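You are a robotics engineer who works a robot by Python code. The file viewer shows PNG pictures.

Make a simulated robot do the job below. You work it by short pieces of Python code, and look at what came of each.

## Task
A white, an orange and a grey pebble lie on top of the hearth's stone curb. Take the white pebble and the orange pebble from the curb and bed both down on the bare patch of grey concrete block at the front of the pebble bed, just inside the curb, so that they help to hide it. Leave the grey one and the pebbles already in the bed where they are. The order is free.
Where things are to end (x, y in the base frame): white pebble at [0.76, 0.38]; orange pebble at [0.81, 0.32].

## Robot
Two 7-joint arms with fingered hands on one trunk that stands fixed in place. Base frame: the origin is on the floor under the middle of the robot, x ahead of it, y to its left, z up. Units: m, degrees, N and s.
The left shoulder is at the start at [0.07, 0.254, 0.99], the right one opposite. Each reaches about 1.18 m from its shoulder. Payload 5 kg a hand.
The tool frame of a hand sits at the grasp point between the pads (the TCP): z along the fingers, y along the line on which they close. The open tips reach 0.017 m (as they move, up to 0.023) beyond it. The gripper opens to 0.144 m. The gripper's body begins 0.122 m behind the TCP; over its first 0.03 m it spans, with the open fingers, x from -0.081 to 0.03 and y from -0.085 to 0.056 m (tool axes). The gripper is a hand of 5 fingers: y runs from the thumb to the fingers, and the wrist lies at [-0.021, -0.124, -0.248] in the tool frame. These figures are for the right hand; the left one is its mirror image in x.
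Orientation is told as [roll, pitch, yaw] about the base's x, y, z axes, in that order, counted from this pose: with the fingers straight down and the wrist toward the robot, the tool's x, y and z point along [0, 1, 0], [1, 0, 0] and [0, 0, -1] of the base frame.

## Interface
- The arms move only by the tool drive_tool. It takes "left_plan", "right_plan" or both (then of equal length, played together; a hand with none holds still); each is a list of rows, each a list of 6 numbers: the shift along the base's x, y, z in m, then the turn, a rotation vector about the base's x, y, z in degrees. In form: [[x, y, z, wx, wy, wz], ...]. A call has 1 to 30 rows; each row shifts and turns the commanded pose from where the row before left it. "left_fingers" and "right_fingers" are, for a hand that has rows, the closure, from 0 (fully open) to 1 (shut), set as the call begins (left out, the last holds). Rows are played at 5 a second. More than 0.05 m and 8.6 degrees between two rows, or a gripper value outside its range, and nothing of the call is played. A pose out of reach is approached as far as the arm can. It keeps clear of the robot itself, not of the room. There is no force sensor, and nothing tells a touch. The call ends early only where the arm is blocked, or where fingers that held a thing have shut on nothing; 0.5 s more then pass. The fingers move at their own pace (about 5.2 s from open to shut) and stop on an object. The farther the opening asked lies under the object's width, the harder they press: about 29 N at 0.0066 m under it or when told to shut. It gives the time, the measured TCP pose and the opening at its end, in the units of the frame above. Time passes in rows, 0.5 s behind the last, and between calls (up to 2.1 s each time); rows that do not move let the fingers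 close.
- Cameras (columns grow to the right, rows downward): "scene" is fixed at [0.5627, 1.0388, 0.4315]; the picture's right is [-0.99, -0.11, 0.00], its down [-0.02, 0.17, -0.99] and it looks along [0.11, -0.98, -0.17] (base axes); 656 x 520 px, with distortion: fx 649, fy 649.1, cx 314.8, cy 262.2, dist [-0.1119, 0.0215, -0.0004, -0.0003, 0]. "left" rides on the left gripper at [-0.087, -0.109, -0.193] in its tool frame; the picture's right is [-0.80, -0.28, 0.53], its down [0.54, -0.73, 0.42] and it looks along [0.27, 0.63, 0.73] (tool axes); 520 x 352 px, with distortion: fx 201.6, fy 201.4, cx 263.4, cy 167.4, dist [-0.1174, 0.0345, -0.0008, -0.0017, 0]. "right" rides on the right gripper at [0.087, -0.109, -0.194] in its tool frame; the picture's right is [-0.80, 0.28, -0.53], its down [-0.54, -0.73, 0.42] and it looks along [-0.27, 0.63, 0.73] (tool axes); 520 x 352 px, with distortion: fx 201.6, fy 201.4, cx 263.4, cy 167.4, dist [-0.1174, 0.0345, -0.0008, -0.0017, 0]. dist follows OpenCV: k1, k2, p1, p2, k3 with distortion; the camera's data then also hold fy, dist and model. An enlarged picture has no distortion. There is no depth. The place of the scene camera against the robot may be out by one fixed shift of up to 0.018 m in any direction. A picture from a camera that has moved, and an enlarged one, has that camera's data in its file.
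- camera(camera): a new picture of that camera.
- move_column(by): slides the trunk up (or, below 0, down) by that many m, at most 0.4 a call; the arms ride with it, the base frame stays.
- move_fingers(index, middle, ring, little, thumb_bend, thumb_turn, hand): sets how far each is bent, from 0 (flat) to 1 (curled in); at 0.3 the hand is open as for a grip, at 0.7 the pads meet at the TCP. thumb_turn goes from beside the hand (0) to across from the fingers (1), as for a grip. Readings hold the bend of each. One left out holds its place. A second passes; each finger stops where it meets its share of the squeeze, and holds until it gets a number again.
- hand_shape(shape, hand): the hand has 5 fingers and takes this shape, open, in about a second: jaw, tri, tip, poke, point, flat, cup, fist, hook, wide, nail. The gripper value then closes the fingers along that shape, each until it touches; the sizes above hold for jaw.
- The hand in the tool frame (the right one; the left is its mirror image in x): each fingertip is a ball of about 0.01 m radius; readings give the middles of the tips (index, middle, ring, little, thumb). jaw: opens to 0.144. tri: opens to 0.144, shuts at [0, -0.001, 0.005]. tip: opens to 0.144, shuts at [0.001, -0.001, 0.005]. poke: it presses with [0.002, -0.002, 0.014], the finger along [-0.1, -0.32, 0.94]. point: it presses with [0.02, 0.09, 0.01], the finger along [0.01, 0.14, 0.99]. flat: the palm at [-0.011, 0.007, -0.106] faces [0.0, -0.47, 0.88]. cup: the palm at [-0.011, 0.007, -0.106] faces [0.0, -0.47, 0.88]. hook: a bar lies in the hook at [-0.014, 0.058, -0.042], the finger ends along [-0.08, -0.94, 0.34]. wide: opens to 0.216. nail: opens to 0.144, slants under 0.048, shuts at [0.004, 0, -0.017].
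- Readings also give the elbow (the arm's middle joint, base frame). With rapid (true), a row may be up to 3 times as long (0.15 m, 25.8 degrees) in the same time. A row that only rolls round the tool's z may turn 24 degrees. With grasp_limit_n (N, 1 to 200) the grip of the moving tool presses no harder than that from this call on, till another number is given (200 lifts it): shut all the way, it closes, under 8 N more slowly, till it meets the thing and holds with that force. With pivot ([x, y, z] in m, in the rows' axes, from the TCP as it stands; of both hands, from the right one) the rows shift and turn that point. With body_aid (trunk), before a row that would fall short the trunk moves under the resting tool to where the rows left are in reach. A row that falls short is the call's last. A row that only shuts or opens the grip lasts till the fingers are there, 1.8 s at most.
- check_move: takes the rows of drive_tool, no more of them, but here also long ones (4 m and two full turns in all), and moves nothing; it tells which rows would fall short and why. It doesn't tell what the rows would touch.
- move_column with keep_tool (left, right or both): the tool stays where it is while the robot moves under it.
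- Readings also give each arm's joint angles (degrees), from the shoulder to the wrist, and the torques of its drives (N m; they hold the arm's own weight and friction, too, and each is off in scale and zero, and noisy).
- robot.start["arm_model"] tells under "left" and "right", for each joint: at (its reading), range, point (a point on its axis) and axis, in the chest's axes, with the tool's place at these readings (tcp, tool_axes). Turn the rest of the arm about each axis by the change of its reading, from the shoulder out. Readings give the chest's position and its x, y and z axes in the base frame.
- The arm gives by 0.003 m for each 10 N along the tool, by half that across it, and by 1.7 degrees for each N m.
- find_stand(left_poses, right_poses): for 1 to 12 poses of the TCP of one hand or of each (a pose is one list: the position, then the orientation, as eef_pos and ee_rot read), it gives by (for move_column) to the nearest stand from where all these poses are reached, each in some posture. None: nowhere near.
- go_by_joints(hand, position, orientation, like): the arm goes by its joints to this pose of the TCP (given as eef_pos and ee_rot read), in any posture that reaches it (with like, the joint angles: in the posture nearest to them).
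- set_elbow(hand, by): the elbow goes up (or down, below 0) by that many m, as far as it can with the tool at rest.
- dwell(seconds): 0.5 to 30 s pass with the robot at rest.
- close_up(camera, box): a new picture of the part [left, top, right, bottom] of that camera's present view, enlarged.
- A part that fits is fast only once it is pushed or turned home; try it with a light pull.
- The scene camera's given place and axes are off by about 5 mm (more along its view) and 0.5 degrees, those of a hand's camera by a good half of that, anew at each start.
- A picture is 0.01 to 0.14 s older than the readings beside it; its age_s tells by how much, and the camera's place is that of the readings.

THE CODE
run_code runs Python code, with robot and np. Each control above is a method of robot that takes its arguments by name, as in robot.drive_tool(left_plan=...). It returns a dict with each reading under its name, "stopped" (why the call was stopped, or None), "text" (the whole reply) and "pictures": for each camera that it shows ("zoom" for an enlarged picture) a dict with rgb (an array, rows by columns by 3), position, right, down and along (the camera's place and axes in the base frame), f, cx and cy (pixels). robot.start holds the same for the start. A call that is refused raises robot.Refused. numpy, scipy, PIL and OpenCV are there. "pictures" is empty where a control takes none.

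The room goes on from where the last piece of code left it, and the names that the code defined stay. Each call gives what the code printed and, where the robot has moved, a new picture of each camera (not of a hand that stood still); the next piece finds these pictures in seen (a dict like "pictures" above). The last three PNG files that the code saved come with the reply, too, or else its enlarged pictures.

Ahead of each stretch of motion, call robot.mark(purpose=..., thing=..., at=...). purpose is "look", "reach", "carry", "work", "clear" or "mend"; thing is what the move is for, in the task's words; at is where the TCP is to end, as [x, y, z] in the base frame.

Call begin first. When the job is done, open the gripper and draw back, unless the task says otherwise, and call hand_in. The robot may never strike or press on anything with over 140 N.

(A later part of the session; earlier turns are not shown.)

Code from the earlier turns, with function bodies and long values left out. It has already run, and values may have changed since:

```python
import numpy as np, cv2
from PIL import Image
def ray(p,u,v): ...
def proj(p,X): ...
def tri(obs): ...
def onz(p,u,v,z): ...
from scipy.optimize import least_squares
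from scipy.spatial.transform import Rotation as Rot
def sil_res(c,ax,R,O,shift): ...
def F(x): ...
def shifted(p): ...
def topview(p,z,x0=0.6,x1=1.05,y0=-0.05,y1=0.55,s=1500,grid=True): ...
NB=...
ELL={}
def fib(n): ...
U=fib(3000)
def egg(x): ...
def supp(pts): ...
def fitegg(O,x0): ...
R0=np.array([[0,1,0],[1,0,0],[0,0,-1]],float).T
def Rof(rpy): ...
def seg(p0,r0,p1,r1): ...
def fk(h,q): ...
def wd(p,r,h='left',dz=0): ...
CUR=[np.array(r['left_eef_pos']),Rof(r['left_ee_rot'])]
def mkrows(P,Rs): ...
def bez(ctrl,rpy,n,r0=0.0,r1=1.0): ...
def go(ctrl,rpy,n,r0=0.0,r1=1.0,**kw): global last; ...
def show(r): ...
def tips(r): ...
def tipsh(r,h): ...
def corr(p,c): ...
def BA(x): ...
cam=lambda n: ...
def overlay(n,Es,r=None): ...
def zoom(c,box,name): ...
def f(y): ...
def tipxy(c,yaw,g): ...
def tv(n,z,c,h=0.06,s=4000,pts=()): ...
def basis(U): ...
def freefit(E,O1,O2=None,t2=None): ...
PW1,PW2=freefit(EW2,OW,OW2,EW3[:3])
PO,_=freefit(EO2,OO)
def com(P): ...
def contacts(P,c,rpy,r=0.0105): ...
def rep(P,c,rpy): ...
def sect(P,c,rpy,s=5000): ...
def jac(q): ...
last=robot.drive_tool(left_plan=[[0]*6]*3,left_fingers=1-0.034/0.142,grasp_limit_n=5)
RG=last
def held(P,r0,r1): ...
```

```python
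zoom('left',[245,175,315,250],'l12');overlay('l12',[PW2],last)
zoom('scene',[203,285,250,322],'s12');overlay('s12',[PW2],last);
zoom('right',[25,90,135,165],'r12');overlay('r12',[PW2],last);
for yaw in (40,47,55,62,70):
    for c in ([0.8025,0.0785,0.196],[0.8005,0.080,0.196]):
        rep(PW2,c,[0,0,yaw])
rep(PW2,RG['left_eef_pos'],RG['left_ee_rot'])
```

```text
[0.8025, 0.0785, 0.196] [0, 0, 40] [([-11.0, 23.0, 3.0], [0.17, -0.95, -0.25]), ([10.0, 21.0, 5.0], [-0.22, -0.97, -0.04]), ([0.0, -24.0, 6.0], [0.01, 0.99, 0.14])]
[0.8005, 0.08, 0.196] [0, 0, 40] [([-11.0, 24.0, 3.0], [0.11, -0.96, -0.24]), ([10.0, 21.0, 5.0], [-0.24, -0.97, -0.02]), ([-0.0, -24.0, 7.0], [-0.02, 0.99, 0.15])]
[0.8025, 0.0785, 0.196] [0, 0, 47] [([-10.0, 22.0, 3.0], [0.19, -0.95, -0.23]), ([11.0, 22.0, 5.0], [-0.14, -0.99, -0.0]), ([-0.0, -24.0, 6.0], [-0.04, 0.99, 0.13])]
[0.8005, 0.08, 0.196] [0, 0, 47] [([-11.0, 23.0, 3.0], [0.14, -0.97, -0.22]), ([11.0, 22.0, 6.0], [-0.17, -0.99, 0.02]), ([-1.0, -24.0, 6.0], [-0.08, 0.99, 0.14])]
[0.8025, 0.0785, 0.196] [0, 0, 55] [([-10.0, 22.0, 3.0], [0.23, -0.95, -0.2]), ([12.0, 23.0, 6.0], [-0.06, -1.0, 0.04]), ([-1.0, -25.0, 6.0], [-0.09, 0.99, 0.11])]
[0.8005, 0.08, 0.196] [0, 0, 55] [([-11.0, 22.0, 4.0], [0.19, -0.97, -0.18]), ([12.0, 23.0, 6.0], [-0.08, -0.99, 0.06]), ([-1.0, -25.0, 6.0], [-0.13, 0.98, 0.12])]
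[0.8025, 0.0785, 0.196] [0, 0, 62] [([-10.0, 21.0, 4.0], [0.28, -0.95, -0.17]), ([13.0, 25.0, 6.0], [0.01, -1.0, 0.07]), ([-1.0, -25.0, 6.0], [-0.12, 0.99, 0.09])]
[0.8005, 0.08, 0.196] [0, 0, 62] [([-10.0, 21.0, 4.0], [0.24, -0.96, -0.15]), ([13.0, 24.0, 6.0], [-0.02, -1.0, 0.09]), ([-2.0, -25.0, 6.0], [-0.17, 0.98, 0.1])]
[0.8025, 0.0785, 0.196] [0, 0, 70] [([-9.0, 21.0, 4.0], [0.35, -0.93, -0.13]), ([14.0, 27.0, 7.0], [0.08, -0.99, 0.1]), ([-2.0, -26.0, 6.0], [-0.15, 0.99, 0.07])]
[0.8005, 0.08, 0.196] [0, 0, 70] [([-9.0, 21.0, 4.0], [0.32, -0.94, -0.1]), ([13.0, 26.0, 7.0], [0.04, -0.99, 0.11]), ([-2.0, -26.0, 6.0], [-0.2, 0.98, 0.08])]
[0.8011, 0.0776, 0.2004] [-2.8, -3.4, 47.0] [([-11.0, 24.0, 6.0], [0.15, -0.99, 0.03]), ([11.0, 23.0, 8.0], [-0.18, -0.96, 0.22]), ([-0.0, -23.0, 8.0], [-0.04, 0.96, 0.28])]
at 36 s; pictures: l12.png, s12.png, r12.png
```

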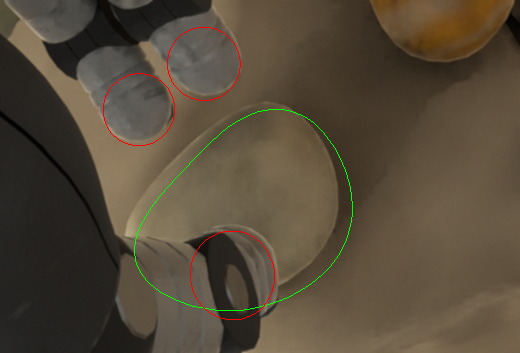

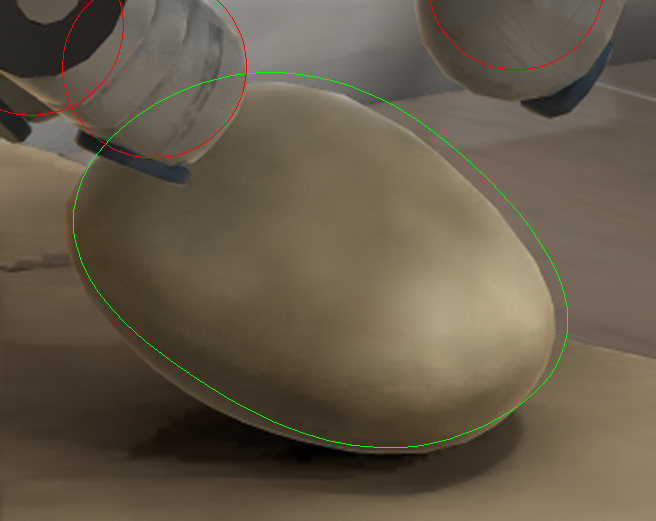

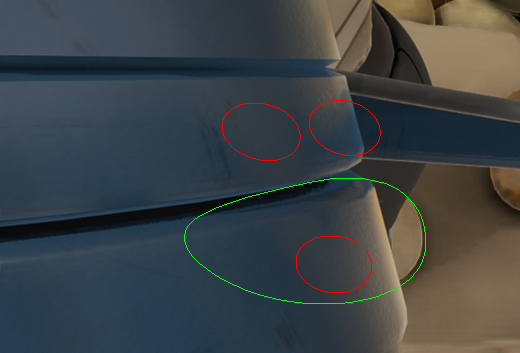

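```python
PW3=PW2+[0.001,0.003,0]
robot.mark(purpose='mend',thing='white pebble',at=[0.803,0.081,0.196])
go([[0.803,0.0828,0.1957]],[-5,0,47],9,left_fingers=1-0.059/0.142)
zoom('left',[220,150,330,285],'l11');overlay('l11',[PW3],last)
zoom('scene',[185,270,270,335],'s11');overlay('s11',[PW3],last);print(tips(last).round(4))
```

```text
{'stopped': None, 't': 37.9, 'left_eef_pos': [0.8027, 0.0811, 0.1967], 'left_ee_rot': [-4.8, -0.4, 47.0], 'left_finger_gap': 0.058, 'left_shape': 'tri', 'left_bend': [0.53, 0.54, 0.95, 0.96, 0.55, 1.0], 'left_fingertips': [[-0.0133, 0.04, 0.006], [0.0111, 0.0395, 0.0059], [0.0352, -0.0093, -0.0783], [0.0524, -0.0121, -0.0879], [0.0006, -0.0408, 0.0041]], 'left_joint angles': [30.2, 2.9, -42.5, 62.7, -15.6, -77.1, 90.3], 'left_joint torques': [41.82, -2.23, 4.9, 16.57, -3.16, 0.34, 0.26], 'left_elbow': [0.3261, 0.2563, 0.5166], "left joints allow a turn about the tool's z of": [90.0, -50.0], 'chest position': [0.0045, -0.0003, 0.9102]}
[[0.8401 0.101  0.1921]
 [0.8219 0.1172 0.1902]
 [0.7656 0.1023 0.2717]
 [0.7505 0.1125 0.2798]
 [0.7747 0.0515 0.1923]]
at 38 s; pictures: scene, left, l11.png, s11.png
```

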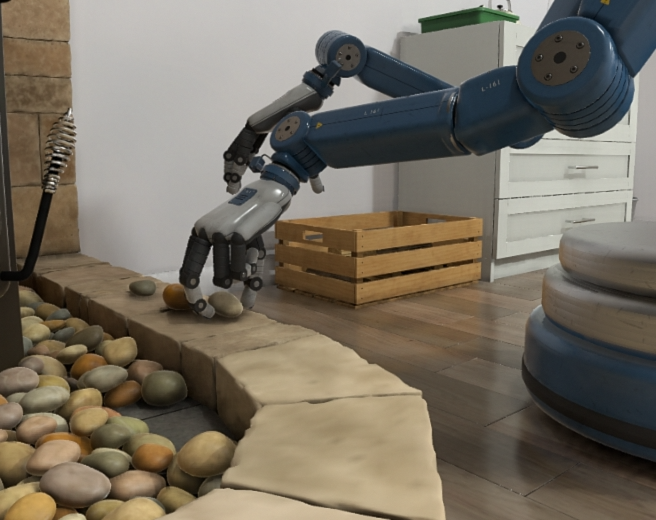

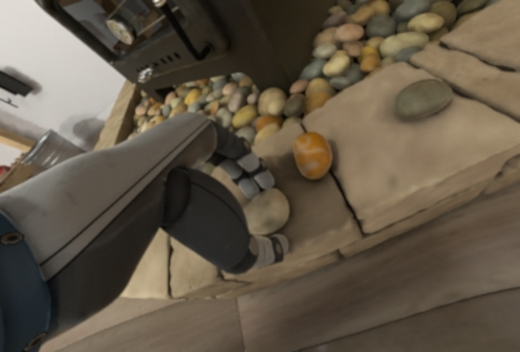

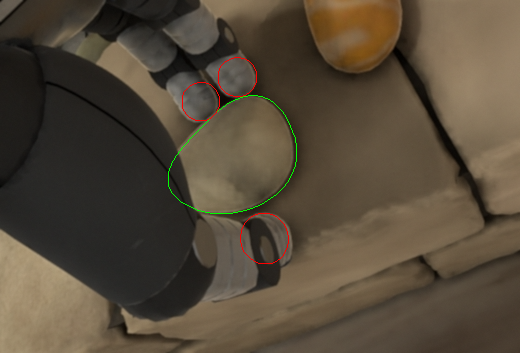

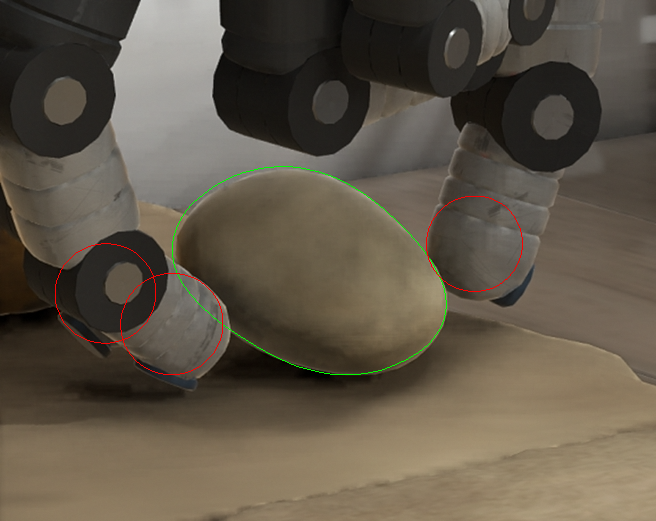

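```python
go([[0.803,0.0828,0.1946]],[-5,-0.5,47],10,left_fingers=1-0.030/0.142,grasp_limit_n=7)
zoom('left',[220,150,330,285],'l11');overlay('l11',[PW3],last)
zoom('scene',[185,270,270,335],'s11');overlay('s11',[PW3],last);print(tips(last).round(4))
```

```text
{'stopped': None, 't': 40.7, 'left_eef_pos': [0.8028, 0.0815, 0.1962], 'left_ee_rot': [-4.8, -0.3, 46.9], 'left_finger_gap': 0.0396, 'left_shape': 'tri', 'left_bend': [0.59, 0.59, 1.0, 1.0, 0.59, 1.0], 'left_fingertips': [[-0.0133, 0.0286, 0.0044], [0.0119, 0.0289, 0.0051], [0.036, -0.0071, -0.093], [0.0515, -0.0086, -0.1], [0.0004, -0.0315, 0.0042]], 'left_joint angles': [30.2, 2.9, -42.5, 62.6, -15.6, -77.0, 90.2], 'left_joint torques': [40.95, -2.43, 4.51, 16.35, -2.63, 0.35, 0.19], 'left_elbow': [0.3261, 0.2563, 0.5166], "left joints allow a turn about the tool's z of": [90.0, -50.0], 'chest position': [0.0043, -0.0003, 0.9102]}
[[0.8323 0.0931 0.1931]
 [0.8142 0.1104 0.1903]
 [0.7658 0.1058 0.2858]
 [0.753  0.1156 0.2915]
 [0.7813 0.0585 0.1918]]
at 41 s; pictures: scene, left, l11.png, s11.png
```

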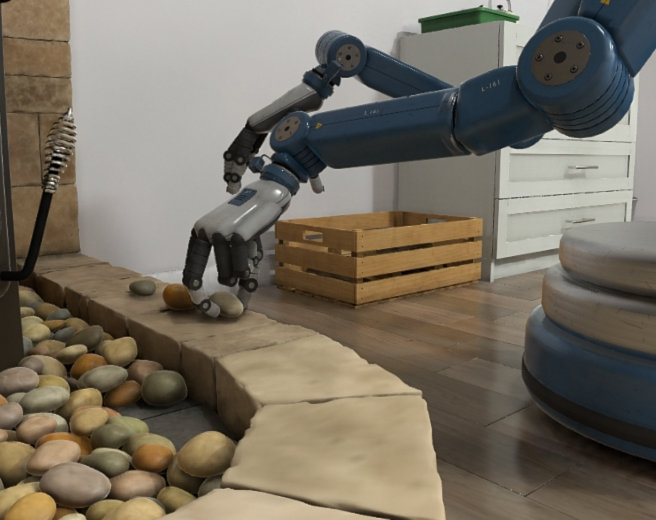

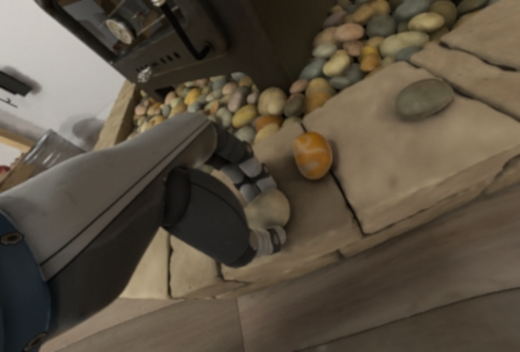

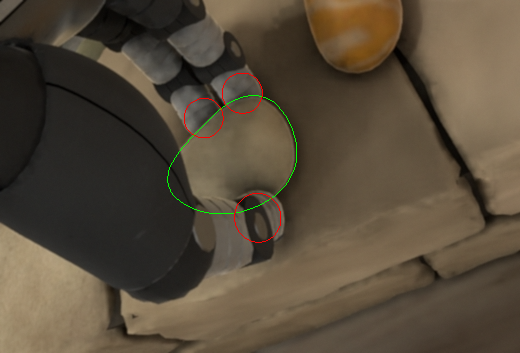

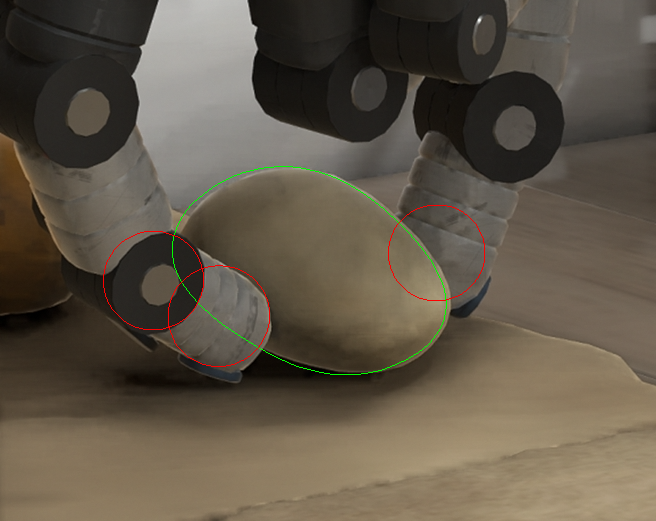

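```python
RG=last
robot.mark(purpose='carry',thing='white pebble',at=[0.768,0.378,0.127])
go([[0.803,0.0835,0.213]],[-5,-0.5,47],6)
zoom('left',[220,150,330,285],'l11');overlay('l11',[held(PW3,RG,last)],last)
zoom('scene',[185,262,270,327],'s11');overlay('s11',[held(PW3,RG,last)],last);
```

```text
{'stopped': None, 't': 42.2, 'left_eef_pos': [0.8022, 0.083, 0.2145], 'left_ee_rot': [-5.0, -0.8, 47.0], 'left_finger_gap': 0.0393, 'left_shape': 'tri', 'left_bend': [0.59, 0.59, 1.0, 1.0, 0.59, 1.0], 'left_fingertips': [[-0.0133, 0.0286, 0.0044], [0.0119, 0.0289, 0.0051], [0.036, -0.0071, -0.093], [0.0515, -0.0086, -0.1], [0.0004, -0.0315, 0.0042]], 'left_joint angles': [29.8, 3.6, -42.1, 65.8, -15.7, -79.1, 89.3], 'left_joint torques': [43.98, -2.81, 5.18, 17.58, -3.23, 0.37, 0.22], 'left_elbow': [0.3259, 0.2597, 0.5167], "left joints allow a turn about the tool's z of": [90.0, -60.0], 'chest position': [0.0046, -0.0003, 0.9102]}
at 42 s; pictures: scene, left, l11.png, s11.png
```

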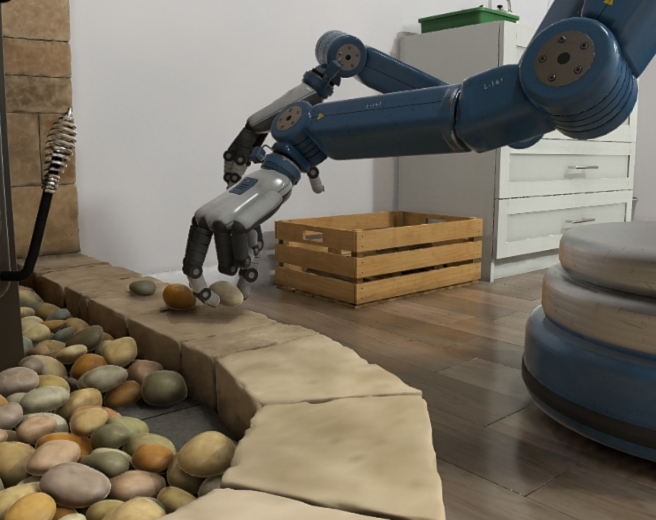

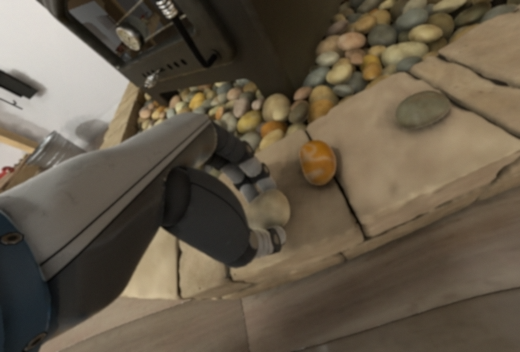

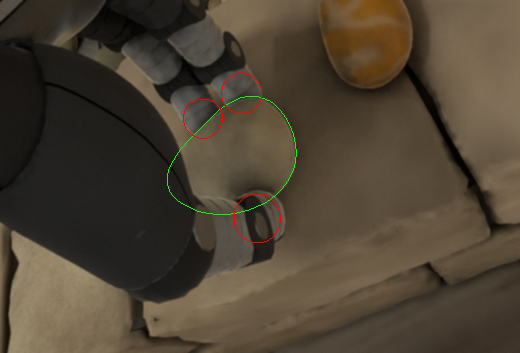

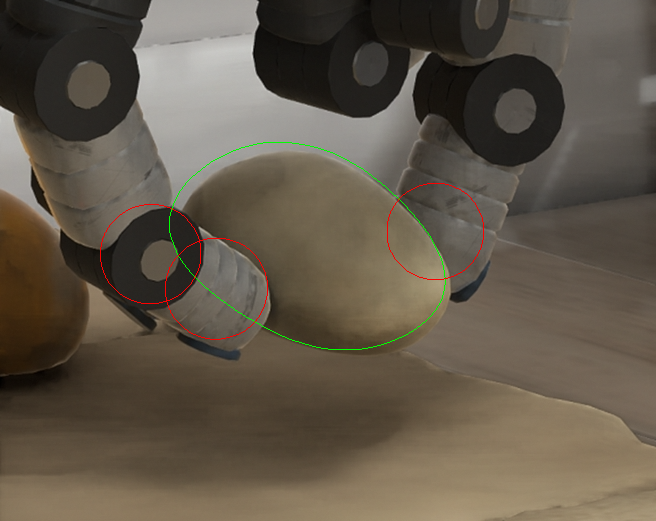

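```python
def sil2(x,O):
    M=(Rot.from_euler('xyz',x[6:9]).as_matrix()/x[3:6]).T;out=[]
    for n,pts in O.items():
        p=cam(n)
        for u,v in pts:
            o,d=ray(p,u,v);o2=M@(o-x[:3]);d2=M@d;d2/=np.linalg.norm(d2);out.append((np.linalg.norm(np.cross(o2,d2))-1)*np.mean(x[3:6]))
    return out
FL=0.1035;NP={}
for k,(O,c0) in NB.items():
    e=least_squares(lambda x:np.r_[sil2(x,O),x[6:8]*0.004,(x[3:6]-[0.033,0.027,0.02])*0.1],ELL[k]).x
    NP[k]=egg(np.r_[e,0,0,2.1]);print(k,e[:6].round(4))
NP['pink']=onz(cam('l_n2'),267,192,0.12)+U*[.018,.018,.016]
NP['small']=onz(cam('l_n2'),335,188,0.117)+U*[.018,.018,.014]
NP['yel']=onz(cam('l_n1'),189,57,0.123)+U*[.029,.029,.018]
print({k:NP[k].mean(0).round(3) for k in('pink','small','yel')})
WALL=np.array([onz(cam('l_n1'),u,v,0.173) for u,v in [(462,5),(421,148),(402,160),(345,260),(283,350)]]+[onz(cam('l_n2'),u,v,0.173) for u,v in [(330,180),(307,240)]])[:,:2]
WALL=np.vstack([[0.953,0.1055],WALL,[0.68,0.6]]);print(WALL.round(3))
from scipy.spatial import cKDTree
wp=np.vstack([np.linspace(WALL[i],WALL[i+1],int(np.linalg.norm(WALL[i+1]-WALL[i])/0.002)+2) for i in range(len(WALL)-1)])
wpts=np.vstack([np.c_[wp-np.array([.8,.6])*o,np.full(len(wp),z)] for z in np.arange(0.105,0.176,0.004) for o in np.arange(0,0.1,0.008)])
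def hand_sph(g):
    y0=g/2+0.01;out=[]
    def ch(pts,rs):
        for i in range(len(pts)-1):
            for t in np.linspace(0,1,4):out.append(list(np.array(pts[i])*(1-t)+np.array(pts[i+1])*t)+[rs[i]*(1-t)+rs[i+1]*t])
    for x_ in(-0.013,0.0125):ch([(x_,y0+.001,0.006),(x_,y0+0.02,-0.005),(x_,y0+0.036,-0.042),(x_,0.05,-0.118)],[.0115,.0125,.0135,.014])
    ch([(0,-y0-.001,0.006),(0,-y0-0.013,-0.0215),(0,-0.048,-0.07),(0,-0.038,-0.143)],[.0125,.014,.016,.022])
    ch([(0.037,-0.008,-0.08),(0.037,0.025,-0.055),(0.037,0.045,-0.118)],[.012,.0135,.014]);ch([(0.052,-0.008,-0.085),(0.056,0.02,-0.068),(0.06,0.04,-0.12)],[.012,.0135,.014])
    return np.array(out)
def toolpts(P,r):return (P-r['left_eef_pos'])@(Rof(r['left_ee_rot']).as_matrix()@R0)
WT=toolpts(PW3,RG)
def place(Q,c,rpy):return Q@(Rof(rpy).as_matrix()@R0).T+c
def clear(tree,Q,c,rpy,g):
    H=hand_sph(g);return float((tree.query(place(H[:,:3],c,rpy))[0]-H[:,3]).min()),float(tree.query(place(Q[::15],c,rpy))[0].min())
ENV=np.vstack([wpts]+list(NP.values()));tree=cKDTree(ENV)
res=[]
for yaw in range(-70,71,10):
    best=None
    for dx in np.arange(-0.004,0.025,0.004):
        for dy in np.arange(-0.02,0.021,0.004):
            c=[0.76+dx,0.38+dy,FL+0.023];a,b=clear(tree,WT,c,[-5,0,yaw],0.052)
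            err=np.linalg.norm(place(WT,c,[-5,0,yaw]).mean(0)[:2]-[0.76,0.38]);sc=min(a,b,0.006)-0.3*err
            if best is None or sc>best[0]:best=(round(sc,4),yaw,np.round(c,3),round(a,4),round(b,4),round(err,4))
    print(best)
```

```text
green [0.8412 0.27   0.1222 0.0343 0.0291 0.024 ]
lgreen [0.8471 0.4013 0.1165 0.031  0.0294 0.0171]
olive [0.8023 0.4443 0.1103 0.0351 0.0294 0.0239]
salmon [0.8899 0.3747 0.1187 0.0318 0.0254 0.0159]
or [0.8942 0.2806 0.1144 0.0272 0.0178 0.0151]
bigy [0.7219 0.4921 0.1428 0.0296 0.0253 0.0193]
{'pink': array([0.743, 0.449, 0.12 ]), 'small': array([0.728, 0.423, 0.117]), 'yel': array([0.929, 0.339, 0.123])}
[[0.953 0.106]
 [0.811 0.252]
 [0.763 0.296]
 [0.764 0.304]
 [0.739 0.341]
 [0.72  0.376]
 [0.695 0.418]
 [0.678 0.436]
 [0.68  0.6  ]]
(np.float64(-0.0001), -70, array([0.776, 0.376, 0.126]), 0.0064, 0.0065, np.float64(0.0204))
(np.float64(-0.0012), -60, array([0.772, 0.36 , 0.126]), 0.0078, 0.0084, np.float64(0.024))
(np.float64(-0.001), -50, array([0.772, 0.36 , 0.126]), 0.0078, 0.0083, np.float64(0.0232))
(np.float64(0.0006), -40, array([0.768, 0.364, 0.126]), 0.0056, 0.007, np.float64(0.0167))
(np.float64(-0.0), -30, array([0.776, 0.368, 0.126]), 0.0075, 0.0136, np.float64(0.0201))
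(np.float64(-0.0046), -20, array([0.768, 0.38 , 0.126]), -0.0014, 0.0057, np.float64(0.0105))
(np.float64(-0.0097), -10, array([0.768, 0.38 , 0.126]), -0.0067, 0.0061, np.float64(0.0099))
(np.float64(-0.0127), 0, array([0.76 , 0.376, 0.126]), -0.0125, 0.0079, np.float64(0.0005))
(np.float64(-0.0122), 10, array([0.76 , 0.372, 0.126]), -0.0111, 0.0078, np.float64(0.0036))
(np.float64(-0.0118), 20, array([0.76 , 0.376, 0.126]), -0.0114, 0.003, np.float64(0.0014))
(np.float64(-0.0126), 30, array([0.764, 0.376, 0.126]), -0.012, 0.0043, np.float64(0.0019))
(np.float64(-0.0128), 40, array([0.76 , 0.376, 0.126]), -0.0119, 0.0005, np.float64(0.0028))
(np.float64(-0.0124), 50, array([0.76 , 0.376, 0.126]), -0.0113, 0.0007, np.float64(0.0035))
(np.float64(-0.0121), 60, array([0.764, 0.376, 0.126]), -0.0116, 0.0037, np.float64(0.0016))
(np.float64(-0.0121), 70, array([0.768, 0.38 , 0.126]), -0.0108, 0.0046, np.float64(0.0042))
at 42 s; pictures: none, as the robot has not moved
```

```python
from scipy.optimize import minimize
def optplace(tree,Q,tgt,x0,base,g,cap=0.005):
    def pose(x):
        rpy=[base[0]+x[3]*1000,base[1]+x[4]*1000,x[2]*1000];z=FL-place(Q,[0,0,0],rpy)[:,2].min()
        return np.array([tgt[0]+x[0],tgt[1]+x[1],z]),rpy
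    def f(x):
        c,rpy=pose(x);a,b=clear(tree,Q,c,rpy,g);err=np.linalg.norm(place(Q,c,rpy).mean(0)[:2]-tgt)
        return -min(a,cap)-min(b,cap)+0.35*err+0.02*(x[3]**2+x[4]**2)*1000
    r=minimize(f,x0,method='Nelder-Mead',options=dict(initial_simplex=np.vstack([x0,x0+np.eye(5)*0.005]),xatol=2e-4,fatol=1e-5,maxfev=400))
    c,rpy=pose(r.x);print(round(r.fun,4),c.round(4),np.round(rpy,1),np.round(clear(tree,Q,c,rpy,g),4),place(Q,c,rpy).mean(0).round(4));return r.fun,c,rpy
bw=min([optplace(tree,WT,[0.76,0.38],np.array([0.008,dy,yaw/1000,0,0]),[-5,0],0.05) for yaw in(-65,-45,-35,-25) for dy in(-0.012,-0.003)],key=lambda t:t[0])
OT=(PO-[0.8865,0.0508,0.198])@(Rof([10,0,-56]).as_matrix()@R0)
tree2=cKDTree(np.vstack([ENV,place(WT,bw[1],bw[2])]))
print()
bo=min([optplace(tree2,OT,[0.81,0.32],np.array([0.004,0.008,yaw/1000,0,0]),[10,0],0.047) for yaw in(-100,-60,-10,10,20,35,60,90)],key=lambda t:t[0])
def plan_img(items,s=3000):
    im=np.full((750,800,3),255,np.uint8);f=lambda P:np.c_[(0.49-P[:,1])*s,(0.93-P[:,0])*s].astype(np.int32)
    cv2.polylines(im,[f(WALL)],False,(0,0,0),2)
    for P in NP.values():cv2.polylines(im,[cv2.convexHull(f(P))],True,(90,90,90),2)
    for Q,c,rpy,g,col in items:
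        cv2.polylines(im,[cv2.convexHull(f(place(Q,c,rpy)))],True,col,2);H=hand_sph(g);W_=place(H[:,:3],c,rpy)
        for w_,h in zip(W_,H):
            if w_[2]<0.18:cv2.circle(im,tuple(int(v) for v in f(w_[None])[0]),int(h[3]*s),col,1)
    for t in f(np.array([[.76,.38],[.81,.32]])):cv2.circle(im,tuple(int(v) for v in t),4,(255,0,0),-1)
    Image.fromarray(im).save('plan.png')
plan_img([(WT,bw[1],bw[2],0.05,(0,0,255)),(OT,bo[1],bo[2],0.047,(255,128,0))])
```

```text
-0.0042 [0.7718 0.3762 0.1262] [ -7.3   1.  -74.5] [0.005  0.0109] [0.776  0.3773 0.122 ]
-0.0042 [0.772  0.3771 0.1262] [ -6.2  -0.6 -74.6] [0.005  0.0102] [0.7763 0.3781 0.122 ]
-0.0056 [0.7654 0.3695 0.1264] [ -9.5   4.2 -33.9] [0.005  0.0073] [0.7676 0.373  0.122 ]
-0.0057 [0.7659 0.3693 0.1261] [ -7.6   4.4 -34.4] [0.005  0.0076] [0.7681 0.373  0.1218]
-0.0057 [0.7656 0.3692 0.1262] [ -8.    4.4 -34.6] [0.005  0.0073] [0.7678 0.3728 0.1219]
-0.0056 [0.7683 0.3718 0.126 ] [ -7.    4.1 -30.2] [0.005 0.011] [0.7704 0.3756 0.1218]
-0.0057 [0.767  0.3707 0.1262] [ -8.1   4.3 -31.9] [0.005  0.0092] [0.7691 0.3745 0.1219]
-0.0056 [0.7684 0.3727 0.1263] [ -8.7   4.2 -28.7] [0.005  0.0115] [0.7702 0.3765 0.1219]

0.0074 [0.811  0.3248 0.1266] [  9.7  -1.2 -92.8] [-0.0106  0.0051] [0.8103 0.3248 0.1241]
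0.0064 [0.809  0.3258 0.1258] [  7.9   4.7 -55.9] [-0.0089  0.0109] [0.8083 0.3256 0.1233]
-0.0033 [0.8135 0.3284 0.1259] [3.8 4.4 0.9] [0.0024 0.005 ] [0.8133 0.3275 0.1235]
-0.0037 [0.8164 0.3288 0.1257] [11.6  5.  -0.4] [0.0029 0.005 ] [0.8161 0.3283 0.1232]
-0.0007 [0.8151 0.3291 0.1262] [ 9.8  1.9 29. ] [-0.0007  0.005 ] [0.8153 0.3285 0.1236]
-0.0005 [0.8161 0.3293 0.1263] [11.4  1.3 29.7] [-0.0006  0.0053] [0.8163 0.3288 0.1237]
0.0002 [0.8153 0.3261 0.1268] [12.9 -2.  60.9] [-0.0021  0.005 ] [0.8157 0.326  0.1243]
-0.0024 [0.807  0.3217 0.1268] [10.1 -2.4 83.4] [-0.0014  0.0068] [0.8076 0.3217 0.1243]
at 42 s; pictures: plan.png
```

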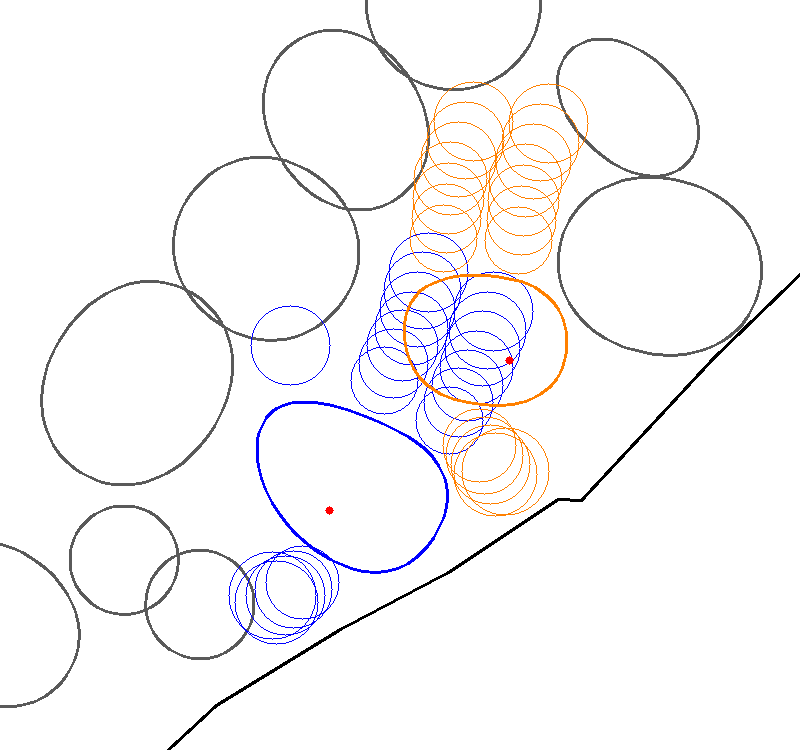

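```python
robot.mark(purpose='carry',thing='white pebble',at=[0.767,0.372,0.126])
go([[0.80,0.12,0.26],[0.77,0.37,0.27],[0.769,0.371,0.195]],[-7,3,-31],22,r0=0.08,r1=0.92)
zoom('left',[180,100,380,290],'l13');overlay('l13',[held(PW3,RG,last),place(WT,[0.767,0.372,0.1263],[-7,3,-31])]+list(NP.values()),last)
zoom('scene',[110,320,290,470],'s13');overlay('s13',[held(PW3,RG,last),place(WT,[0.767,0.372,0.1263],[-7,3,-31])],last);
```

```text
{'stopped': None, 't': 47.1, 'left_eef_pos': [0.7692, 0.3714, 0.1951], 'left_ee_rot': [-6.9, 2.8, -30.8], 'left_finger_gap': 0.0394, 'left_shape': 'tri', 'left_bend': [0.59, 0.59, 1.0, 1.0, 0.59, 1.0], 'left_fingertips': [[-0.0133, 0.0286, 0.0044], [0.0116, 0.0297, 0.005], [0.0355, -0.0055, -0.0932], [0.0515, -0.0086, -0.1], [0.0004, -0.0315, 0.0042]], 'left_joint angles': [33.8, 40.0, -48.7, 62.3, 77.8, -41.5, -29.0], 'left_joint torques': [42.55, 13.69, 11.52, 11.27, 1.28, 1.32, 0.31], 'left_elbow': [0.2989, 0.534, 0.6111], "left joints allow a turn about the tool's z of": [40.0, -150.0], 'chest position': [0.0049, 0.0009, 0.9093]}
at 47 s; pictures: scene, left, l13.png, s13.png
```

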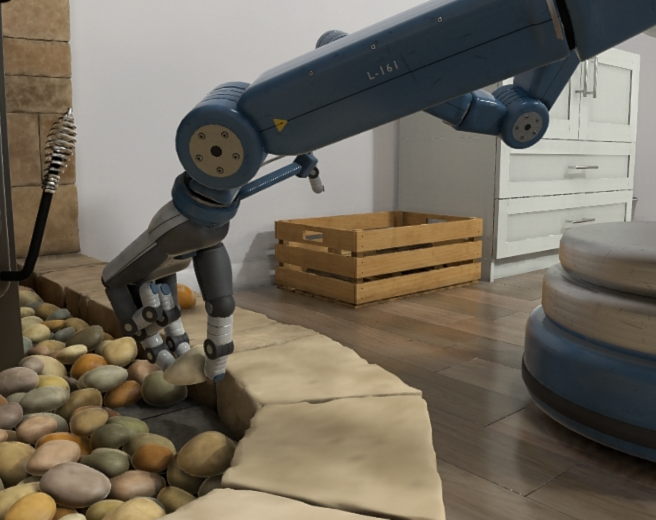

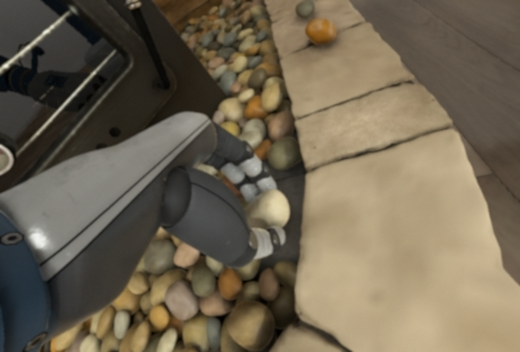

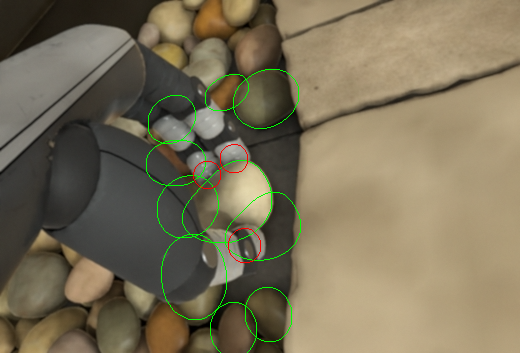

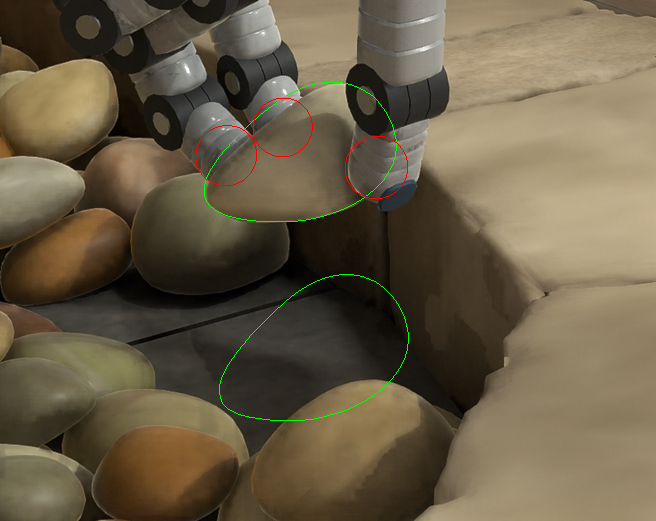

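```python
go([[0.7675,0.372,0.1272]],[-7,3,-31],10)
zoom('left',[200,130,360,290],'l13');overlay('l13',[held(PW3,RG,last)],last)
zoom('scene',[140,370,260,465],'s13');overlay('s13',[held(PW3,RG,last)],last);
```

```text
{'stopped': None, 't': 49.3, 'left_eef_pos': [0.7679, 0.3719, 0.1285], 'left_ee_rot': [-7.0, 2.8, -30.8], 'left_finger_gap': 0.0394, 'left_shape': 'tri', 'left_bend': [0.59, 0.59, 1.0, 1.0, 0.59, 1.0], 'left_fingertips': [[-0.0133, 0.0286, 0.0044], [0.0116, 0.0297, 0.005], [0.0355, -0.0055, -0.0932], [0.0515, -0.0086, -0.1], [0.0004, -0.0315, 0.0042]], 'left_joint angles': [33.3, 33.2, -46.6, 49.4, 82.1, -38.9, -41.1], 'left_joint torques': [43.59, 12.69, 9.29, 11.61, 1.57, 1.1, 0.29], 'left_elbow': [0.3149, 0.4902, 0.5838], "left joints allow a turn about the tool's z of": [20.0, -10.0], 'chest position': [0.005, 0.0008, 0.9093]}
at 49 s; pictures: scene, left, l13.png, s13.png
```

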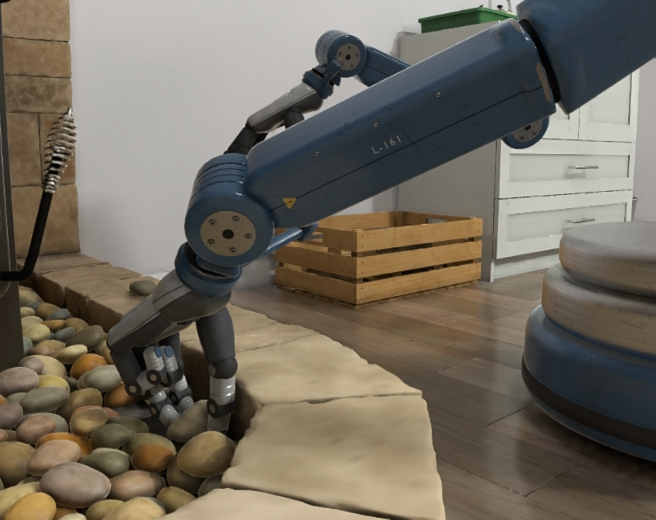

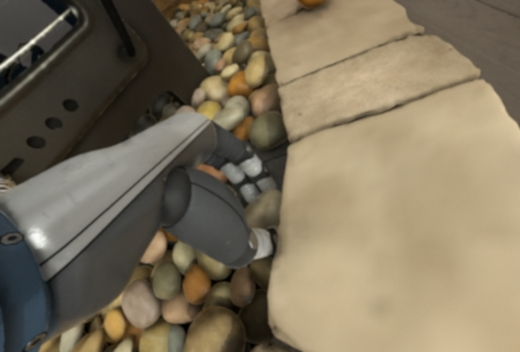

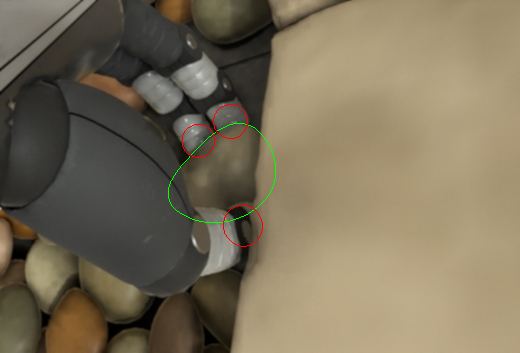

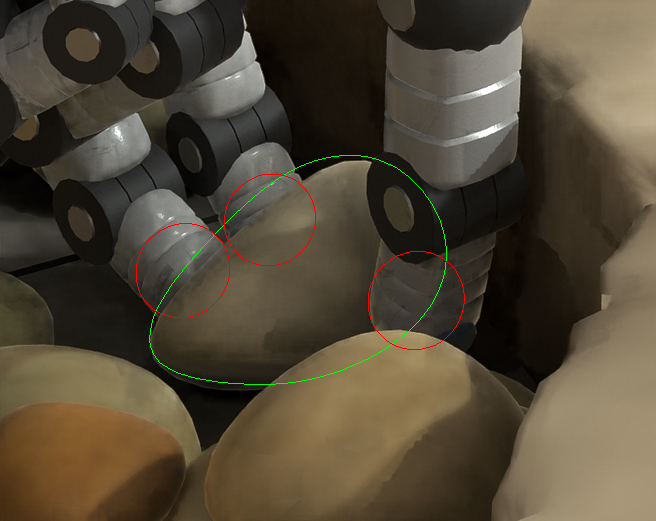

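```python
go([[0.7675,0.372,0.1250]],[-7,3,-31],2)
robot.mark(purpose='clear',thing='white pebble',at=[0.77,0.37,0.21])
last=robot.drive_tool(left_plan=[[0]*6],left_fingers=1-0.053/0.142);show(last)
zoom('left',[200,130,360,290],'l13');overlay('l13',[held(PW3,RG,last)],last)
zoom('scene',[140,370,260,465],'s13');overlay('s13',[held(PW3,RG,last)],last);
```

```text
{'stopped': None, 't': 50.2, 'left_eef_pos': [0.7679, 0.3705, 0.1253], 'left_ee_rot': [-6.9, 2.7, -30.7], 'left_finger_gap': 0.0394, 'left_shape': 'tri', 'left_bend': [0.59, 0.59, 1.0, 1.0, 0.59, 1.0], 'left_fingertips': [[-0.0133, 0.0286, 0.0044], [0.012, 0.0292, 0.0046], [0.0355, -0.0055, -0.0932], [0.0515, -0.0086, -0.1], [0.0004, -0.0315, 0.0042]], 'left_joint angles': [33.3, 33.0, -46.5, 48.9, 82.2, -38.7, -41.6], 'left_joint torques': [42.17, 12.24, 8.96, 11.31, 1.56, 1.02, 0.28], 'left_elbow': [0.3129, 0.4859, 0.5831], "left joints allow a turn about the tool's z of": [20.0, -10.0], 'chest position': [0.0049, 0.0008, 0.9093]}
{'stopped': None, 't': 51.9, 'left_eef_pos': [0.7687, 0.3703, 0.125], 'left_ee_rot': [-6.8, 2.8, -30.9], 'left_finger_gap': 0.0545, 'left_shape': 'tri', 'left_bend': [0.55, 0.54, 0.96, 0.96, 0.55, 1.0], 'left_fingertips': [[-0.0127, 0.036, 0.0069], [0.0121, 0.0392, 0.0063], [0.0351, -0.0087, -0.0804], [0.0524, -0.0105, -0.0881], [0.0005, -0.0389, 0.0041]], 'left_joint angles': [33.2, 33.1, -46.6, 49.3, 82.1, -38.6, -41.3], 'left_joint torques': [40.03, 12.25, 8.79, 10.26, 1.3, 0.94, 0.17], 'left_elbow': [0.3127, 0.4875, 0.5832], "left joints allow a turn about the tool's z of": [20.0, -10.0], 'chest position': [0.0047, 0.0007, 0.9094]}
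at 52 s; pictures: scene, left, l13.png, s13.png
```

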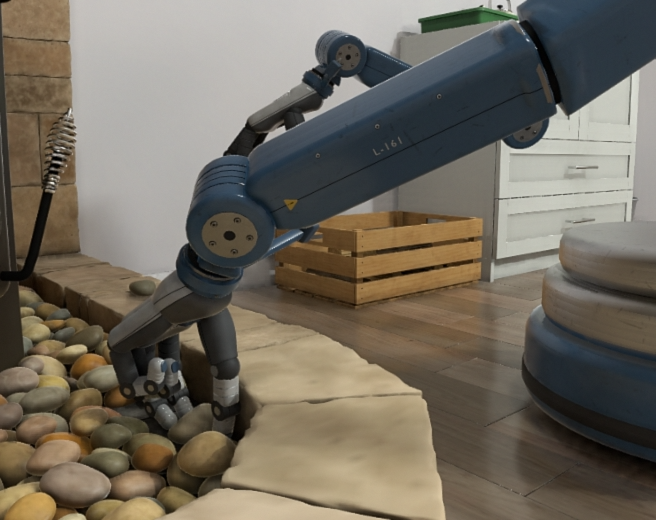

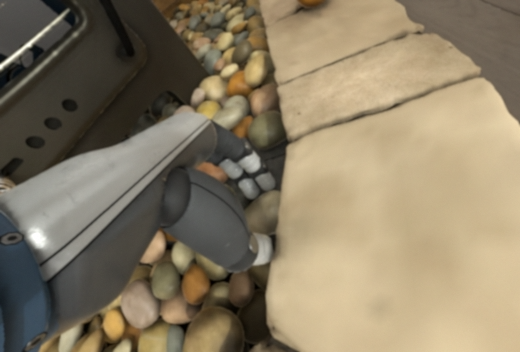

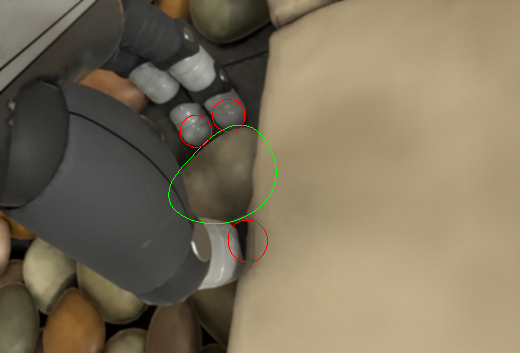

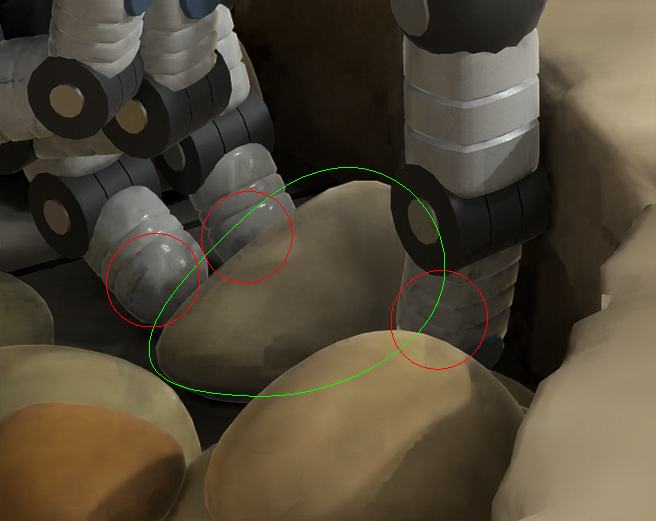

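```python
for yaw in(-48,-55,-62):
    for z in(0.198,0.201):
        for ro in (8,14):
            print(wd([0.8865,0.0508,z],[ro,0,yaw],dz=-.08),end=' ');rep(PO,[0.8862,0.0504,z],[ro,0,yaw])
W=[(CUR[0],[-7,3,-31]),([.772,.37,.22],[-7,3,-31]),([.886,.051,.255],[11,0,-55]),([.886,.051,.199],[11,0,-55]),([.886,.051,.25],[11,0,-55]),([.815,.329,.22],[11,4,0]),([.815,.329,.126],[11,4,0])]
print(robot.check_move(left_plan=[[float(v) for v in seg(*W[i],*W[i+1])] for i in range(len(W)-1)])['text'])
```

```text
0.867 [0.8862, 0.0504, 0.198] [8, 0, -48] [([-10.0, 20.0, 4.0], [0.27, -0.95, -0.17]), ([11.0, 22.0, 4.0], [-0.15, -0.98, -0.12]), ([-1.0, -21.0, 5.0], [-0.09, 1.0, 0.04])]
0.856 [0.8862, 0.0504, 0.198] [14, 0, -48] [([-10.0, 20.0, 3.0], [0.28, -0.94, -0.2]), ([11.0, 22.0, 5.0], [-0.16, -0.98, -0.09]), ([-1.0, -21.0, 5.0], [-0.1, 0.99, 0.02])]
0.866 [0.8862, 0.0504, 0.201] [8, 0, -48] [([-10.0, 20.0, 5.0], [0.26, -0.96, -0.05]), ([11.0, 22.0, 5.0], [-0.17, -0.99, -0.01]), ([-1.0, -21.0, 6.0], [-0.06, 0.99, 0.12])]
0.854 [0.8862, 0.0504, 0.201] [14, 0, -48] [([-10.0, 20.0, 5.0], [0.26, -0.96, -0.08]), ([11.0, 22.0, 6.0], [-0.18, -0.98, 0.02]), ([-1.0, -21.0, 6.0], [-0.08, 0.99, 0.1])]
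0.875 [0.8862, 0.0504, 0.198] [8, 0, -55] [([-10.0, 20.0, 4.0], [0.22, -0.96, -0.17]), ([11.0, 21.0, 4.0], [-0.17, -0.98, -0.12]), ([-1.0, -21.0, 5.0], [-0.05, 1.0, -0.0])]
0.861 [0.8862, 0.0504, 0.198] [14, 0, -55] [([-10.0, 20.0, 3.0], [0.23, -0.95, -0.2]), ([11.0, 21.0, 5.0], [-0.18, -0.98, -0.09]), ([-1.0, -21.0, 5.0], [-0.05, 1.0, -0.01])]
0.873 [0.8862, 0.0504, 0.201] [8, 0, -55] [([-10.0, 20.0, 5.0], [0.21, -0.98, -0.05]), ([11.0, 21.0, 5.0], [-0.19, -0.98, -0.02]), ([-0.0, -21.0, 6.0], [-0.02, 1.0, 0.07])]
0.859 [0.8862, 0.0504, 0.201] [14, 0, -55] [([-10.0, 20.0, 5.0], [0.21, -0.98, -0.08]), ([11.0, 21.0, 6.0], [-0.2, -0.98, 0.01]), ([-0.0, -21.0, 6.0], [-0.03, 1.0, 0.07])]
0.884 [0.8862, 0.0504, 0.198] [8, 0, -62] [([-11.0, 21.0, 4.0], [0.17, -0.97, -0.17]), ([11.0, 20.0, 4.0], [-0.21, -0.97, -0.13]), ([0.0, -21.0, 4.0], [0.0, 1.0, -0.05])]
0.868 [0.8862, 0.0504, 0.198] [14, 0, -62] [([-11.0, 21.0, 3.0], [0.18, -0.96, -0.2]), ([11.0, 20.0, 4.0], [-0.21, -0.97, -0.1]), ([0.0, -21.0, 4.0], [0.0, 1.0, -0.06])]
0.883 [0.8862, 0.0504, 0.201] [8, 0, -62] [([-11.0, 21.0, 5.0], [0.17, -0.98, -0.04]), ([10.0, 20.0, 5.0], [-0.22, -0.97, -0.02]), ([0.0, -21.0, 5.0], [0.04, 1.0, 0.03])]
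0.866 [0.8862, 0.0504, 0.201] [14, 0, -62] [([-11.0, 21.0, 5.0], [0.16, -0.98, -0.08]), ([10.0, 20.0, 6.0], [-0.24, -0.97, 0.0]), ([0.0, -21.0, 5.0], [0.03, 1.0, 0.02])]
every row is in reach
left fingertips at the last pose, as now bent (base frame): [[0.85, 0.316, 0.116], [0.853, 0.341, 0.12], [0.811, 0.347, 0.212], [0.81, 0.362, 0.223], [0.776, 0.329, 0.125]]
at 52 s; pictures: scene
```

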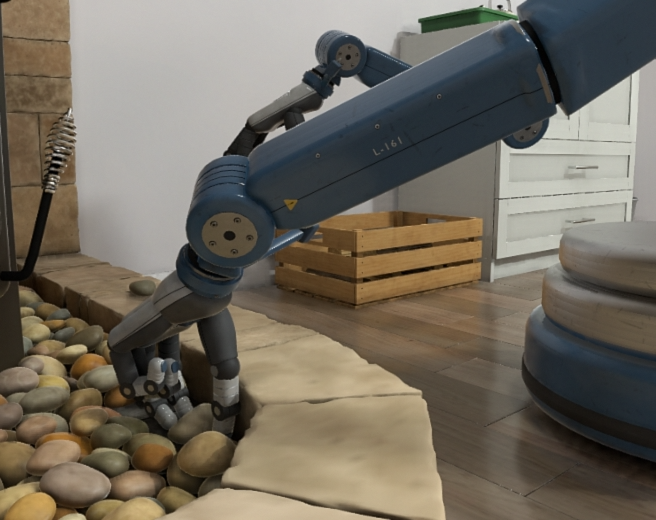

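```python
go([[0.7675,0.372,0.17],[0.772,0.368,0.205]],[-7,3,-31],6)
robot.mark(purpose='reach',thing='orange pebble',at=[0.886,0.0505,0.199])
go([[0.78,0.35,0.28],[0.88,0.06,0.30],[0.886,0.051,0.243]],[10,-1,-56],15,r0=0.05,r1=0.9,left_fingers=1-0.06/0.142)
zoom('left',[220,150,330,285],'l14');overlay('l14',[PO],last)
zoom('scene',[135,250,225,322],'s14');overlay('s14',[PO],last);
zoom('scene',[60,330,300,510],'s15');overlay('s15',[place(WT,[0.767,0.372,0.1263],[-7,3,-31])]);
```

```text
{'stopped': None, 't': 53.4, 'left_eef_pos': [0.7716, 0.3673, 0.2047], 'left_ee_rot': [-6.7, 2.9, -30.7], 'left_finger_gap': 0.0534, 'left_shape': 'tri', 'left_bend': [0.55, 0.55, 0.95, 0.96, 0.55, 1.0], 'left_fingertips': [[-0.0127, 0.036, 0.0069], [0.0116, 0.0372, 0.0058], [0.0351, -0.0095, -0.0794], [0.0524, -0.0105, -0.0881], [0.0005, -0.0389, 0.0041]], 'left_joint angles': [34.3, 40.5, -49.5, 63.7, 76.9, -41.6, -27.0], 'left_joint torques': [41.71, 12.51, 11.43, 10.02, 1.16, 1.24, 0.24], 'left_elbow': [0.3008, 0.5345, 0.6166], "left joints allow a turn about the tool's z of": [50.0, -150.0], 'chest position': [0.0048, 0.0008, 0.9098]}
{'stopped': None, 't': 56.8, 'left_eef_pos': [0.8853, 0.0488, 0.2446], 'left_ee_rot': [10.1, -1.1, -56.0], 'left_finger_gap': 0.0605, 'left_shape': 'tri', 'left_bend': [0.53, 0.53, 0.95, 0.96, 0.53, 1.0], 'left_fingertips': [[-0.0116, 0.0403, 0.0064], [0.0123, 0.0408, 0.0059], [0.0351, -0.0095, -0.0794], [0.0524, -0.0105, -0.0881], [0.0011, -0.0429, 0.0034]], 'left_joint angles': [48.1, 14.4, -60.7, 52.1, 60.0, -38.7, -34.2], 'left_joint torques': [51.96, 1.45, 9.49, 12.79, 0.66, 1.69, 0.34], 'left_elbow': [0.423, 0.3413, 0.6132], "left joints allow a turn about the tool's z of": [30.0, -120.0], 'chest position': [0.0051, 0.0002, 0.9101]}
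at 57 s; pictures: scene, left, l14.png, s14.png, s15.png
```

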